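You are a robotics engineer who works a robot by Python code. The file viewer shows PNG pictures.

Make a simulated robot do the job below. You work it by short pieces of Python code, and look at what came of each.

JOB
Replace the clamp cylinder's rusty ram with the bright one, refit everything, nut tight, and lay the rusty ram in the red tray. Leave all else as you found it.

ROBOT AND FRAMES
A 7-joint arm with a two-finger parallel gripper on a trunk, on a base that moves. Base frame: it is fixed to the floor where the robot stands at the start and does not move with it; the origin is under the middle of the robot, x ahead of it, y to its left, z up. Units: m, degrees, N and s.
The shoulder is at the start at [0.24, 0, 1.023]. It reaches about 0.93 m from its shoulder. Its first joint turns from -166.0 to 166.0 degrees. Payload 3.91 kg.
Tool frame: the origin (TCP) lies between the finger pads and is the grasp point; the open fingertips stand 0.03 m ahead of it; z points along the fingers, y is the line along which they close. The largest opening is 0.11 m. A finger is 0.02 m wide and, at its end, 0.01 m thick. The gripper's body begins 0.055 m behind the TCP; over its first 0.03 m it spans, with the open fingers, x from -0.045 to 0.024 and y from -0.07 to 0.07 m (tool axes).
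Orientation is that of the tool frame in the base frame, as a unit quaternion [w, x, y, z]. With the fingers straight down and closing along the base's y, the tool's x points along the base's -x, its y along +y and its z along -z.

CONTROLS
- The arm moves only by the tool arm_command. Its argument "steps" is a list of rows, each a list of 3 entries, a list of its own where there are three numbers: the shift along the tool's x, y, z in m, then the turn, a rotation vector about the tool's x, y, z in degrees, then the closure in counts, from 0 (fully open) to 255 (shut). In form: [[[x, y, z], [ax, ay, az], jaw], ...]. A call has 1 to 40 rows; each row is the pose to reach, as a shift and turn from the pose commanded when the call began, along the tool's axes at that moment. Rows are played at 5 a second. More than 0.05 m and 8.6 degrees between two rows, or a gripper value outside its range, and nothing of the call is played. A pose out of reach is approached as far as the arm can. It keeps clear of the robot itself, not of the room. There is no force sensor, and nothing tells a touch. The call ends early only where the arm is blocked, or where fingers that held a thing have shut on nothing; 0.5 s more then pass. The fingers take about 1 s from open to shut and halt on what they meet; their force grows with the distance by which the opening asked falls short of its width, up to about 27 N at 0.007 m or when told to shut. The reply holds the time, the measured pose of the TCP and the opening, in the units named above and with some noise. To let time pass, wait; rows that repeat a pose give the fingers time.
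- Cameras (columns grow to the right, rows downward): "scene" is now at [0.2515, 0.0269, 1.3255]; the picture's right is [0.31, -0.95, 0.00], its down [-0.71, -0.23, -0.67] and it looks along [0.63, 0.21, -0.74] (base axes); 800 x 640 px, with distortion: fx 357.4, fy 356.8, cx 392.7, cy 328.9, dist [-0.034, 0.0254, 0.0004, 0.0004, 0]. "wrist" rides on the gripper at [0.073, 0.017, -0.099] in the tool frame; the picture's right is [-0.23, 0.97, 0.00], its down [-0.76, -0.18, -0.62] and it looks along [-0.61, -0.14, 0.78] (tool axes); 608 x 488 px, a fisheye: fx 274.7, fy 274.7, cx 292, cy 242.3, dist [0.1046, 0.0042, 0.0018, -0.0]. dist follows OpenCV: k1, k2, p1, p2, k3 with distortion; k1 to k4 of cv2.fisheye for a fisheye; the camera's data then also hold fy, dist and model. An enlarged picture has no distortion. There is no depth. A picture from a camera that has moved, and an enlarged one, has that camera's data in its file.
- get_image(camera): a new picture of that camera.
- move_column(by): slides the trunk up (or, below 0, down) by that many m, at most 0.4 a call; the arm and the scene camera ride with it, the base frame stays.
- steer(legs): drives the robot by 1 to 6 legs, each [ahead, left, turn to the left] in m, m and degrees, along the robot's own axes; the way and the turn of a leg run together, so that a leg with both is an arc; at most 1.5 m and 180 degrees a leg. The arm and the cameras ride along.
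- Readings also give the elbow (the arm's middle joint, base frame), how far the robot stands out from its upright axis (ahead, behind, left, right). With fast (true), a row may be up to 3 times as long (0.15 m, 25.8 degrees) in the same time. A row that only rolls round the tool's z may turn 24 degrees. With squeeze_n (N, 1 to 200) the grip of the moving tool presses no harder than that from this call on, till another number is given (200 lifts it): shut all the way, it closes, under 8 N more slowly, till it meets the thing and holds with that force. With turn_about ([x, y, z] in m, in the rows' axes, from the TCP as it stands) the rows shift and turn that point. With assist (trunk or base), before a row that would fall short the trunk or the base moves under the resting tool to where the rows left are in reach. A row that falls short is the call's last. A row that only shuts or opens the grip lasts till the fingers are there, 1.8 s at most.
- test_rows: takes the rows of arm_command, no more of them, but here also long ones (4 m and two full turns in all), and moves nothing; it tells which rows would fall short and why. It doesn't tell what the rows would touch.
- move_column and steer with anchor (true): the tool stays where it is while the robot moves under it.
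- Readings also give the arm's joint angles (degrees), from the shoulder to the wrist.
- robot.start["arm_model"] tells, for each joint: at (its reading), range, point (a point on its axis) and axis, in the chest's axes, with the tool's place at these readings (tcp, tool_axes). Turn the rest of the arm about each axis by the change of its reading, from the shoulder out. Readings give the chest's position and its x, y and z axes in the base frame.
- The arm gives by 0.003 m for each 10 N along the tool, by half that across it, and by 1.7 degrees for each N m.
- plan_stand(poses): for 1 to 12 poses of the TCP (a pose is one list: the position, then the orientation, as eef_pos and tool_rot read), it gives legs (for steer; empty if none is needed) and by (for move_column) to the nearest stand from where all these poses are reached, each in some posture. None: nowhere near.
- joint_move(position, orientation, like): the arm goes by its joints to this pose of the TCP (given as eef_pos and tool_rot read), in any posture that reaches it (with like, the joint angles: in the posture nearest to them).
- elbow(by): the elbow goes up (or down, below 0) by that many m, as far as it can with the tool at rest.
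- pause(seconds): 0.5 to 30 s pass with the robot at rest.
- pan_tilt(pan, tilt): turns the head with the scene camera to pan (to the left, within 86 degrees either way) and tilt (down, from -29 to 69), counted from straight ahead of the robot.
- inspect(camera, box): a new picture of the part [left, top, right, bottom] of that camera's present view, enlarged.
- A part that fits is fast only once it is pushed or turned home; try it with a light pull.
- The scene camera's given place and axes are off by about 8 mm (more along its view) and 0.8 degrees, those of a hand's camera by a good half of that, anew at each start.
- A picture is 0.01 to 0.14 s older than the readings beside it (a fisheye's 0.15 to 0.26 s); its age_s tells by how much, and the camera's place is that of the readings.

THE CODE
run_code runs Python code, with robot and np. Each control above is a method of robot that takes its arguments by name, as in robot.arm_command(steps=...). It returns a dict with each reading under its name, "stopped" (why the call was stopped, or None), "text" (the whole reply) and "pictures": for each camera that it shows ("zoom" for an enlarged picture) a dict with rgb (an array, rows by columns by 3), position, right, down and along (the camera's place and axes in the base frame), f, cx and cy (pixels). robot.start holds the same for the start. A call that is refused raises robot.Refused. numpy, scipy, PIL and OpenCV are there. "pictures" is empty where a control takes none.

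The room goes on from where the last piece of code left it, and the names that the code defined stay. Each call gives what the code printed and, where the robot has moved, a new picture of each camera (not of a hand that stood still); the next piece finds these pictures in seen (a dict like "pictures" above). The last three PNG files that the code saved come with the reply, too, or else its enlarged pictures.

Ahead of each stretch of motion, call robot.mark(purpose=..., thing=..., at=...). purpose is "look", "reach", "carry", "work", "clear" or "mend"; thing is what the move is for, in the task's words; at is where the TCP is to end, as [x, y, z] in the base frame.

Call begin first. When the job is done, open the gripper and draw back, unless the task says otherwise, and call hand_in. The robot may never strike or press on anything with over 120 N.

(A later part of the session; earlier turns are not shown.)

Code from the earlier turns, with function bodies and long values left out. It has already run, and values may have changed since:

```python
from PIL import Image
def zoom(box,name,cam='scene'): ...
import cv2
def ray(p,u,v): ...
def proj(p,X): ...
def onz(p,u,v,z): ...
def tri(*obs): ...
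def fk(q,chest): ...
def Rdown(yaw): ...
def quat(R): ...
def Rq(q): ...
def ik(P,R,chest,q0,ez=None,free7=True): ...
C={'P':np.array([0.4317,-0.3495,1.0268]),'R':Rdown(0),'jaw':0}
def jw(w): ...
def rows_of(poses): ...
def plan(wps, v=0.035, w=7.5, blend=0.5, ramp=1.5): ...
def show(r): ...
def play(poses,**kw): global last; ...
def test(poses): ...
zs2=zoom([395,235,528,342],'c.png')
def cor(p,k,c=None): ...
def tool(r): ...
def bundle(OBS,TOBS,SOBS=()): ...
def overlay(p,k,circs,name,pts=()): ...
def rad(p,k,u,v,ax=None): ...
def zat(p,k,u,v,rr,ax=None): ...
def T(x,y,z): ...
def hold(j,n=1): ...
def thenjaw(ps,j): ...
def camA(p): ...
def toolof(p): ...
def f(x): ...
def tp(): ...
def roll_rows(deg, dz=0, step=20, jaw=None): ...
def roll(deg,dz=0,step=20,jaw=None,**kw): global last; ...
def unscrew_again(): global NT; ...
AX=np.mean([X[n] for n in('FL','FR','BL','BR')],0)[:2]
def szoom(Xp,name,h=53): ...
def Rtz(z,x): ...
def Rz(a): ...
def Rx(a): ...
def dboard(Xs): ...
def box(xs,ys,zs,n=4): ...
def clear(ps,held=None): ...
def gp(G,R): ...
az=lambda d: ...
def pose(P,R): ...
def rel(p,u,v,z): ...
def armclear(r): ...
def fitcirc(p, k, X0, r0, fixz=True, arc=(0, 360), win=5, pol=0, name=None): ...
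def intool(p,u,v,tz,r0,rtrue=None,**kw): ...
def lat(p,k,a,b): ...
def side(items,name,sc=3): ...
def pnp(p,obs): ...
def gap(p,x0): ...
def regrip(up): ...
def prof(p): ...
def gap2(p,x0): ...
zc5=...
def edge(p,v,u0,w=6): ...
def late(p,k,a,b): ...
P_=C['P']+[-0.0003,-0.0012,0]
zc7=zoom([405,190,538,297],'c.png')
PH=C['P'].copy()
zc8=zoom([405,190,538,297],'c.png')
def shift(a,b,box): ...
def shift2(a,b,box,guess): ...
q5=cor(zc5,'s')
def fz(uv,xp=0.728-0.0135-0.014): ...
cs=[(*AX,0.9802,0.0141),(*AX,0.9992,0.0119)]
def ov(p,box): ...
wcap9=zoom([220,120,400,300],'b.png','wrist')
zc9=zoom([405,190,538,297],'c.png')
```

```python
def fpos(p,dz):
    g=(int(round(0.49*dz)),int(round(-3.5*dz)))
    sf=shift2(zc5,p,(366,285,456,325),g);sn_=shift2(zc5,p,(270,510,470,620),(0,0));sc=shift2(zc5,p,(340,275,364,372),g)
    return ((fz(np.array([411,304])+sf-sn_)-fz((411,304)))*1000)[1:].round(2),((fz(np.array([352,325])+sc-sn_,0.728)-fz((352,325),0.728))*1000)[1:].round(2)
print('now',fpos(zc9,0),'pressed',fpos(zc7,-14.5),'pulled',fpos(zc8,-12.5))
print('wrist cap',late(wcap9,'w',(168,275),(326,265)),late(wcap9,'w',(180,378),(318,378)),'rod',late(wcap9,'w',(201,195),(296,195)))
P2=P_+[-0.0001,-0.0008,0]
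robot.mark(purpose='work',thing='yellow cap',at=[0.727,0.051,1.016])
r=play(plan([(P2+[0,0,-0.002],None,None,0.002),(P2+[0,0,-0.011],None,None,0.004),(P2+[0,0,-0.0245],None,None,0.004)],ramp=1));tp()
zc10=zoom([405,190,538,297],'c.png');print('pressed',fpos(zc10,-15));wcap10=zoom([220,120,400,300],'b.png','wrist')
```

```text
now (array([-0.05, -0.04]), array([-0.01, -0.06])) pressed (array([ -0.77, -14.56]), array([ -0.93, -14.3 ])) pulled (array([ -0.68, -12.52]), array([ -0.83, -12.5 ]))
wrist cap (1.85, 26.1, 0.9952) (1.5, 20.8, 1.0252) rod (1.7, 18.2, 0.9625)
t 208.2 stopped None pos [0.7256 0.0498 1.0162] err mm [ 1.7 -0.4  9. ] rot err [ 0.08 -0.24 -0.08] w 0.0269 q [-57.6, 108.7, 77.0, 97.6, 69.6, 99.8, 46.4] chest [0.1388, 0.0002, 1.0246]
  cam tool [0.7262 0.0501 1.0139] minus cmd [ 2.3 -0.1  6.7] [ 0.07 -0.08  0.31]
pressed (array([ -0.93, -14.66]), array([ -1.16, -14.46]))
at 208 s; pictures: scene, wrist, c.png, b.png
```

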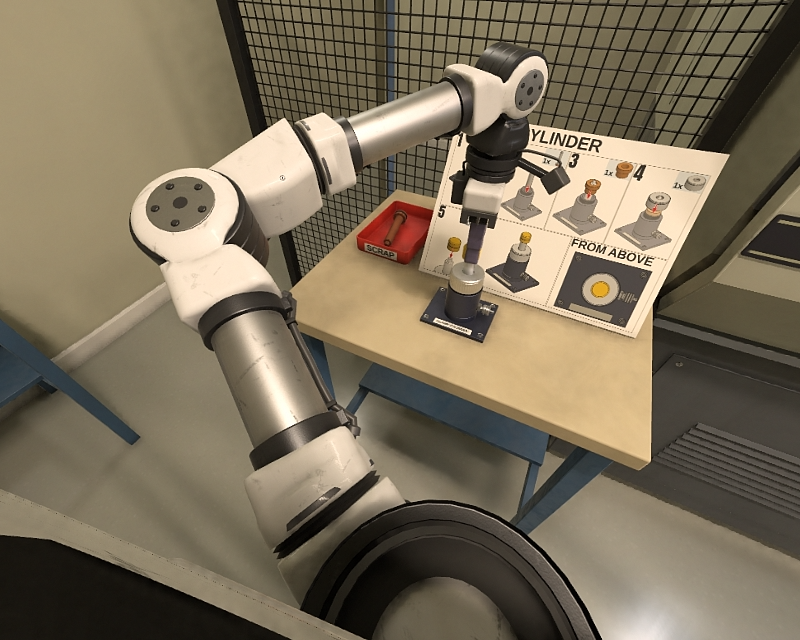

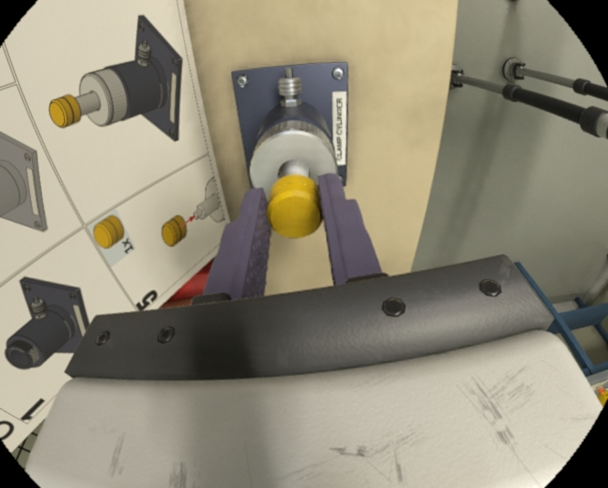

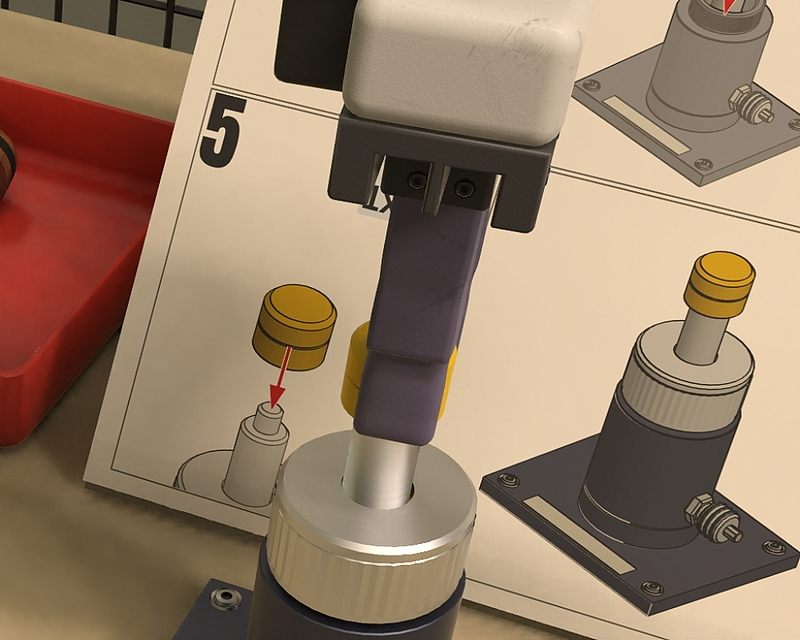

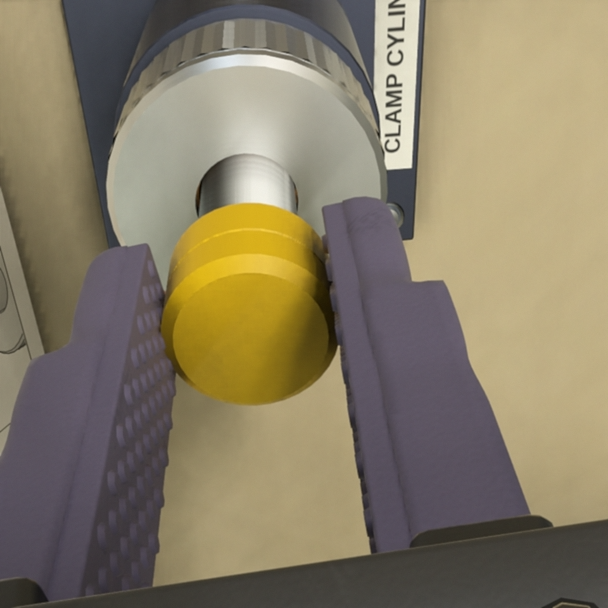

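```python
r=play([(P2+[0,0,dz],C['R'],255) for dz in(-0.0205,-0.0165,-0.0145,-0.014)]);tp()
zc11=zoom([405,190,538,297],'b.png');print('cmd -14.0',fpos(zc11,-14))
r=play([(P2+[0,0,dz],C['R'],255) for dz in(-0.0133,-0.0128)]);tp()
zc12=zoom([405,190,538,297],'c.png');print('cmd -12.8',fpos(zc12,-14))
```

```text
t 209.1 stopped None pos [0.7262 0.0522 1.0156] err mm [ 2.3  2.  -2.1] rot err [0.24 0.08 0.08] w 0.0269 q [-57.5, 108.9, 76.9, 97.4, 69.4, 100.0, 46.5] chest [0.1388, -0.0003, 1.0241]
  cam tool [0.7274 0.0492 1.0139] minus cmd [ 3.5 -1.  -3.8] [0.17 0.3  0.22]
cmd -14.0 (array([ -1.09, -13.55]), array([ -1.22, -13.59]))
t 209.8 stopped None pos [0.7252 0.0503 1.0186] err mm [ 1.3  0.1 -0.3] rot err [ 0.16 -0.    0.08] w 0.0269 q [-57.6, 108.9, 76.7, 97.6, 69.3, 100.0, 46.4] chest [0.1389, -0.0003, 1.0243]
  cam tool [0.7273 0.0498 1.0151] minus cmd [ 3.4 -0.4 -3.8] [0.15 0.09 0.19]
cmd -12.8 (array([ -1.43, -12.97]), array([ -1.5 , -12.96]))
at 210 s; pictures: scene, wrist, b.png, c.png
```

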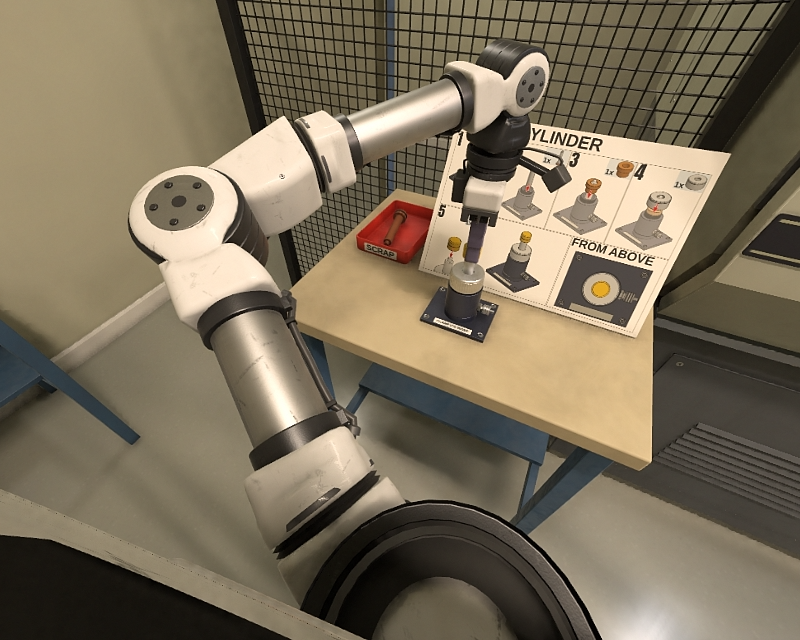

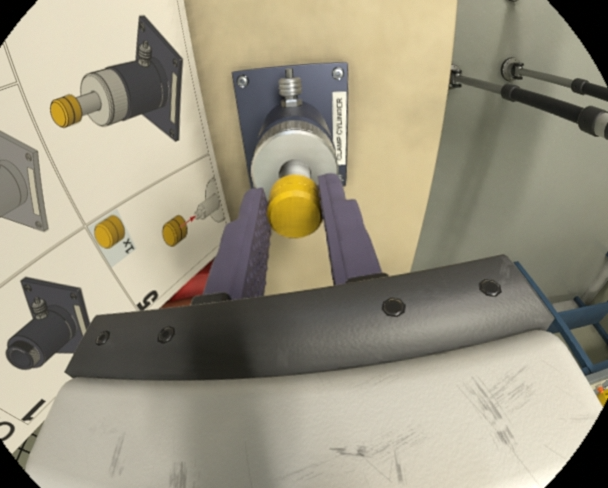

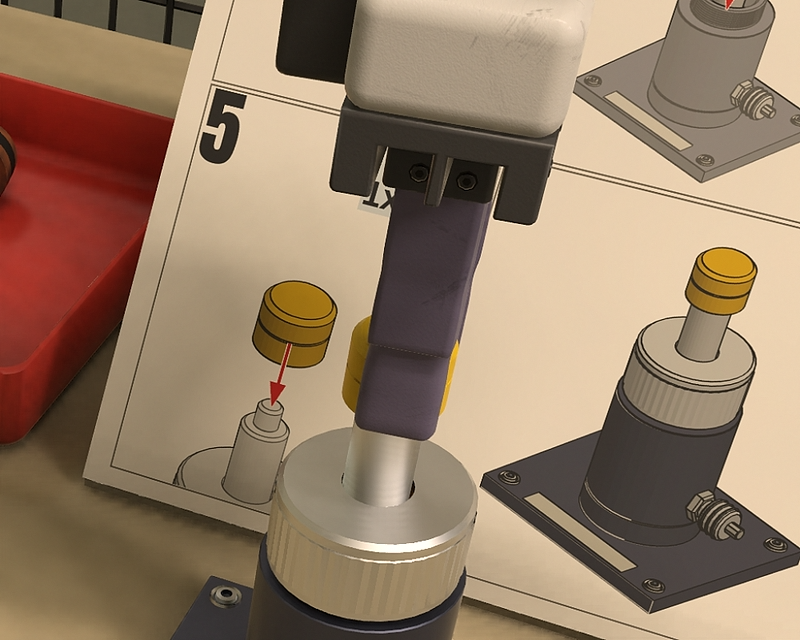

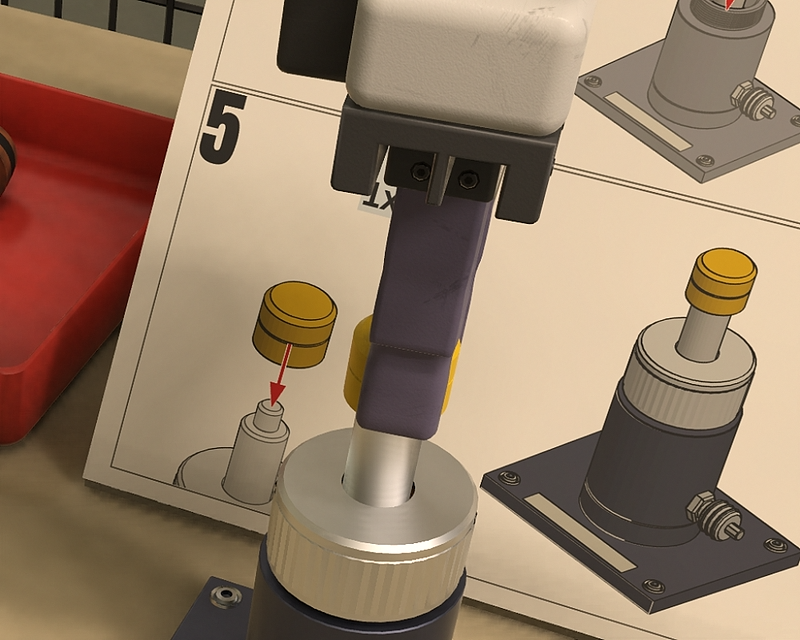

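```python
r=play(plan([(P2+[0,0,-0.001],None,None,0.004)],ramp=1));tp()
zc13=zoom([405,190,538,297],'a.png');print('cmd -1',fpos(zc13,-1))
r=play(plan([(P2+[0,0,-0.0245],None,None,0.004)],ramp=1));tp()
zc14=zoom([405,190,538,297],'b.png');print('pressed',fpos(zc14,-15))
```

```text
t 210.9 stopped None pos [0.7255 0.0497 1.0287] err mm [ 1.6 -0.5 -2. ] rot err [0.24 0.08 0.08] w 0.0269 q [-57.4, 109.7, 76.0, 96.5, 68.4, 101.0, 46.7] chest [0.1388, -0.0003, 1.0244]
  cam tool [0.7275 0.0494 1.0276] minus cmd [ 3.6 -0.8 -3.1] [0.15 0.22 0.1 ]
cmd -1 (array([-1.77, -1.66]), array([-1.79, -1.72]))
t 212.5 stopped None pos [0.7255 0.0504 1.0156] err mm [1.6 0.2 8.4] rot err [ 0.24 -0.41  0.  ] w 0.0269 q [-57.7, 108.7, 76.9, 97.8, 69.8, 99.6, 46.3] chest [0.1369, 0.0012, 1.0251]
  cam tool [0.7266 0.0482 1.0139] minus cmd [ 2.7 -2.   6.7] [ 0.23 -0.35  0.14]
pressed (array([ -0.99, -15.08]), array([ -1.17, -14.5 ]))
at 213 s; pictures: scene, wrist, a.png, b.png
```

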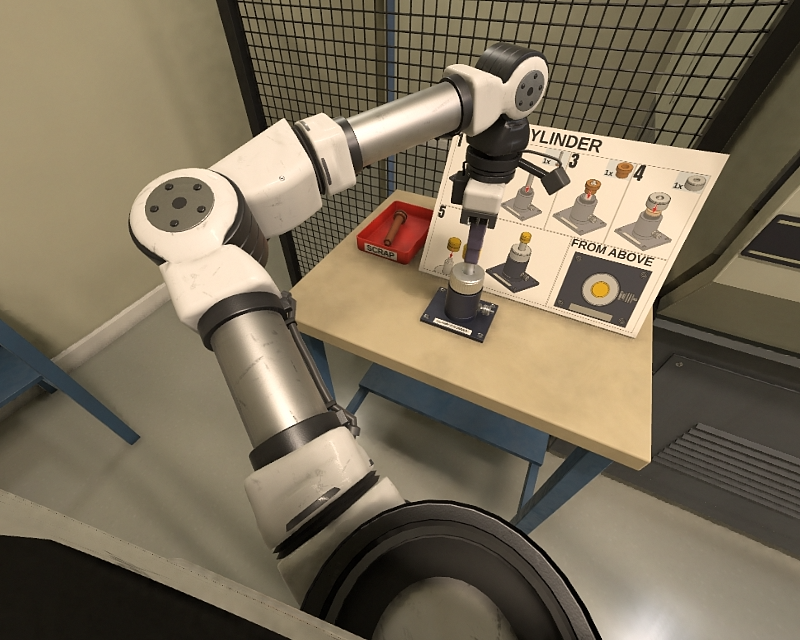

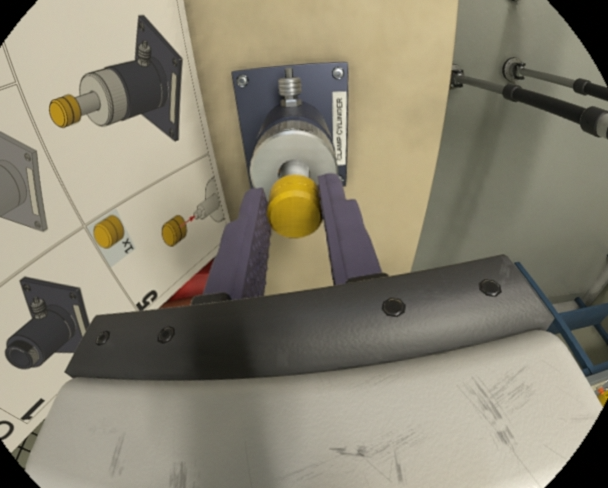

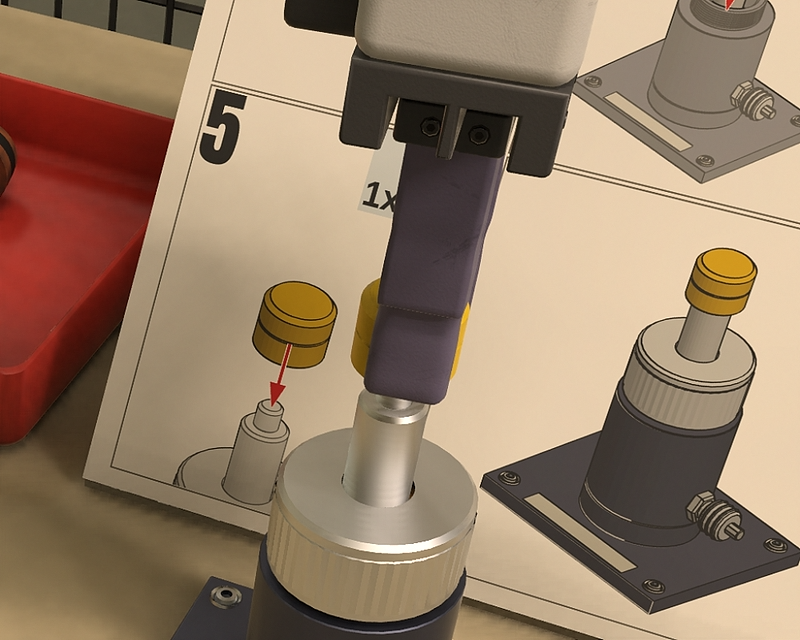

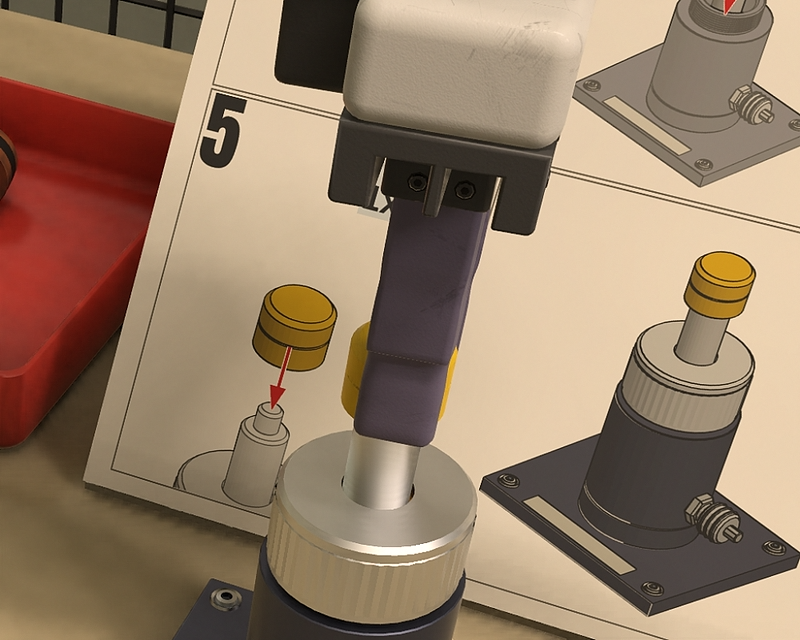

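```python
robot.mark(purpose='clear',thing='yellow cap',at=[0.72,0.052,1.09])
r=play([(P2+[0,0,-0.02],C['R'],255),(P2+[0,0,-0.016],C['R'],255),(P2+[0,0,-0.016],C['R'],jw(0.05))])
ps=plan([(C['P']+[0,0,0.035],None,jw(0.08),0.018),(C['P']+[-0.005,0,0.075],None,0,0.02)])
if 'every row' in test(ps):
    r=play(ps);tp()
zf=zoom([395,235,528,342],'c.png')
for n,b in dict(capbottom=(400,112,495,165),nut=(320,240,520,350),body=(290,400,470,530),screw=(150,460,200,510)).items():print(n,shift2(zs2,zf,b,(13,3)))
side([(zs2,300,30,240,350),(zf,313,33,240,350)],'a.png',2)
```

```text
t 213.6 stopped None pos [0.7264 0.0505 1.015 ] err mm [ 2.5  0.3 -0.7] rot err [ 0.16 -0.32  0.16] w 0.0502 q [-57.8, 108.7, 76.9, 98.1, 69.7, 99.6, 46.2] chest [0.1388, 0.0007, 1.0235]
6 every row is in reach
t 215.2 stopped None pos [0.721  0.0504 1.0877] err mm [ 2.1  0.2 -3. ] rot err [-0.   -0.32  0.  ] w 0.11 q [-56.8, 113.9, 71.8, 91.6, 64.8, 105.7, 48.1] chest [0.1389, 0.0007, 1.0236]
  cam tool [0.7221 0.05   1.0849] minus cmd [ 3.2 -0.2 -5.8] [ 0.12 -0.28  0.2 ]
capbottom [13.287   1.8531]
nut [13.9449  1.819 ]
body [12.3025  1.2796]
screw [12.2834  0.6522]
at 215 s; pictures: scene, wrist, c.png, a.png
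```

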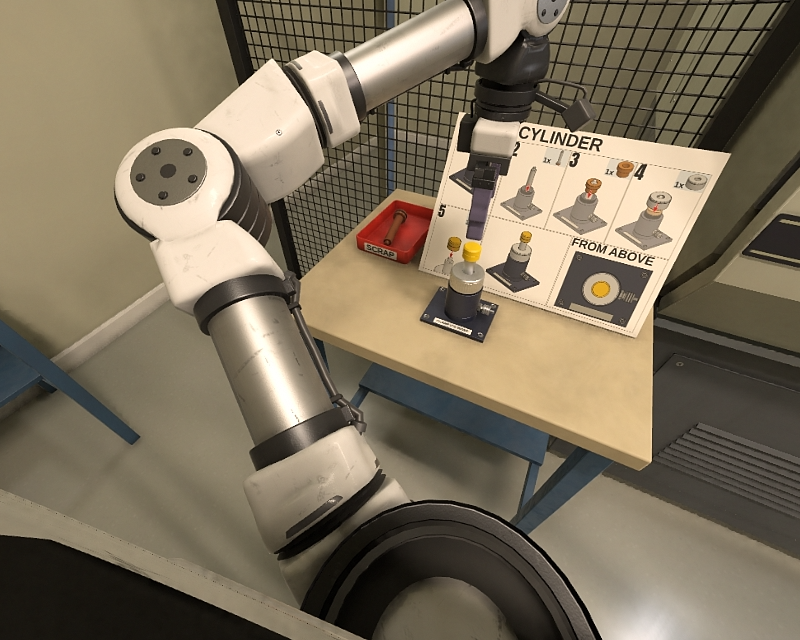

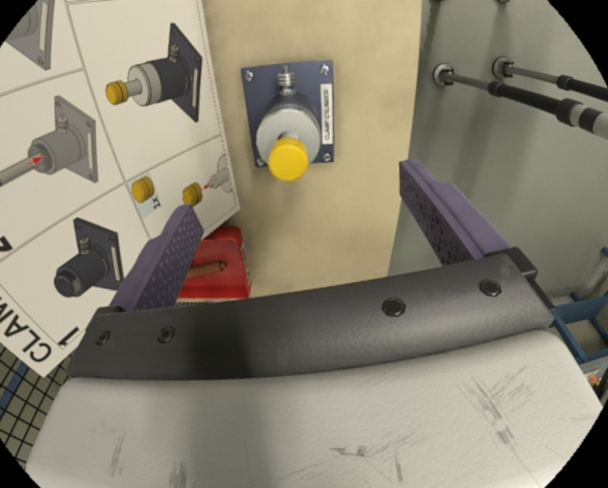

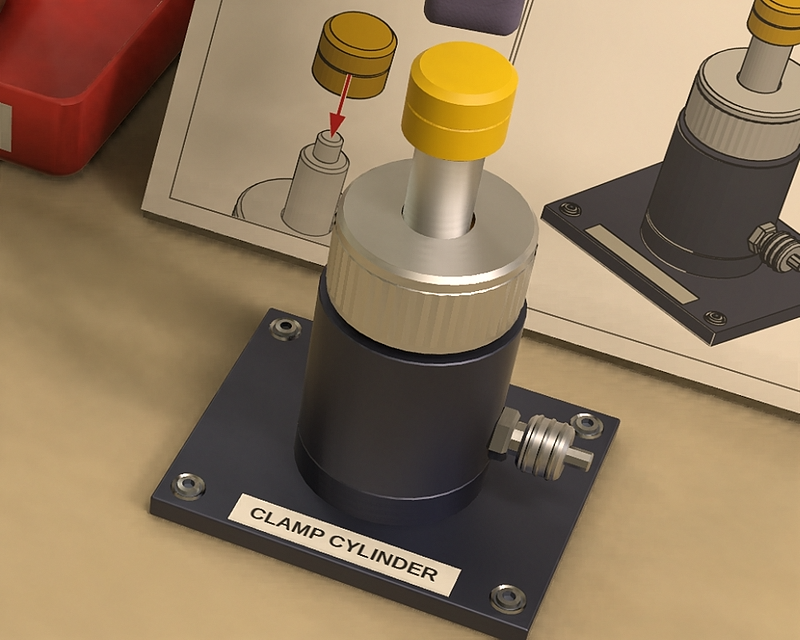

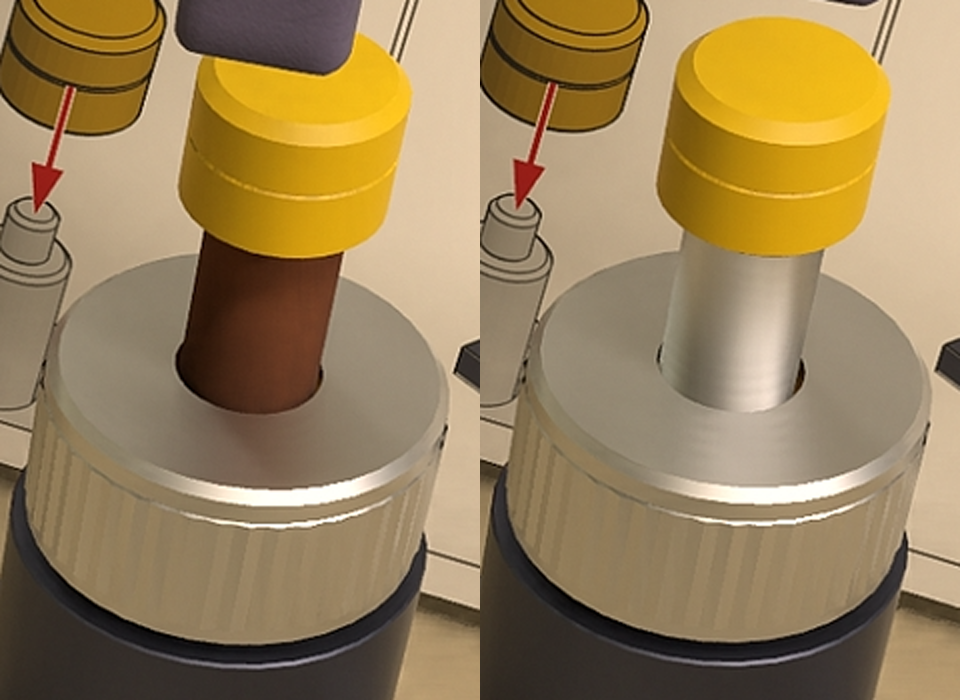

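```python
robot.mark(purpose='clear',thing='clamp cylinder',at=[0.62,0.05,1.095])
ps=plan([([0.62,0.05,1.097],None,0)],v=0.025,ramp=2)
if 'every row' in test(ps):
    r=play(ps)
zt_=zoom([330,180,520,350],'a.png')
```

```text
6 every row is in reach
t 216.8 stopped None pos [0.622  0.0504 1.0961] err mm [ 2.   0.4 -0.9] rot err [ 0.24 -0.41  0.  ] w 0.11 q [-69.5, 113.6, 61.8, 109.6, 57.6, 105.7, 39.7] chest [0.1388, 0.0007, 1.0237]
at 217 s; pictures: scene, wrist, a.png
```

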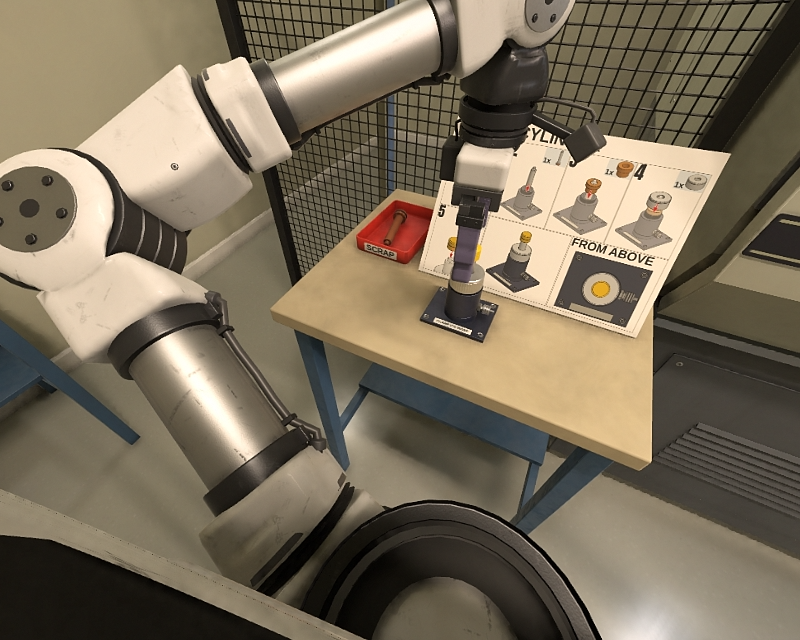

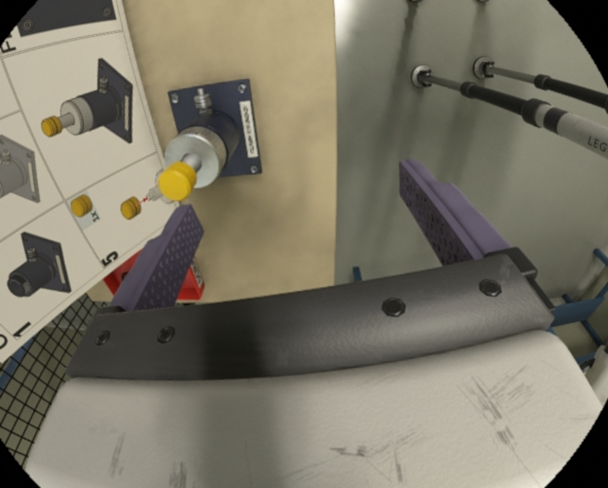

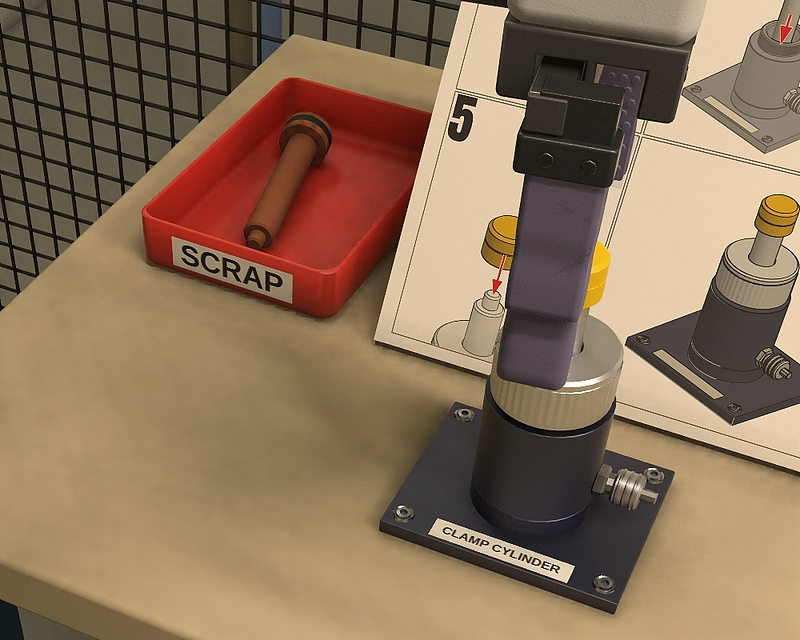

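Request:
hand_in()

```text
Handed in.
```

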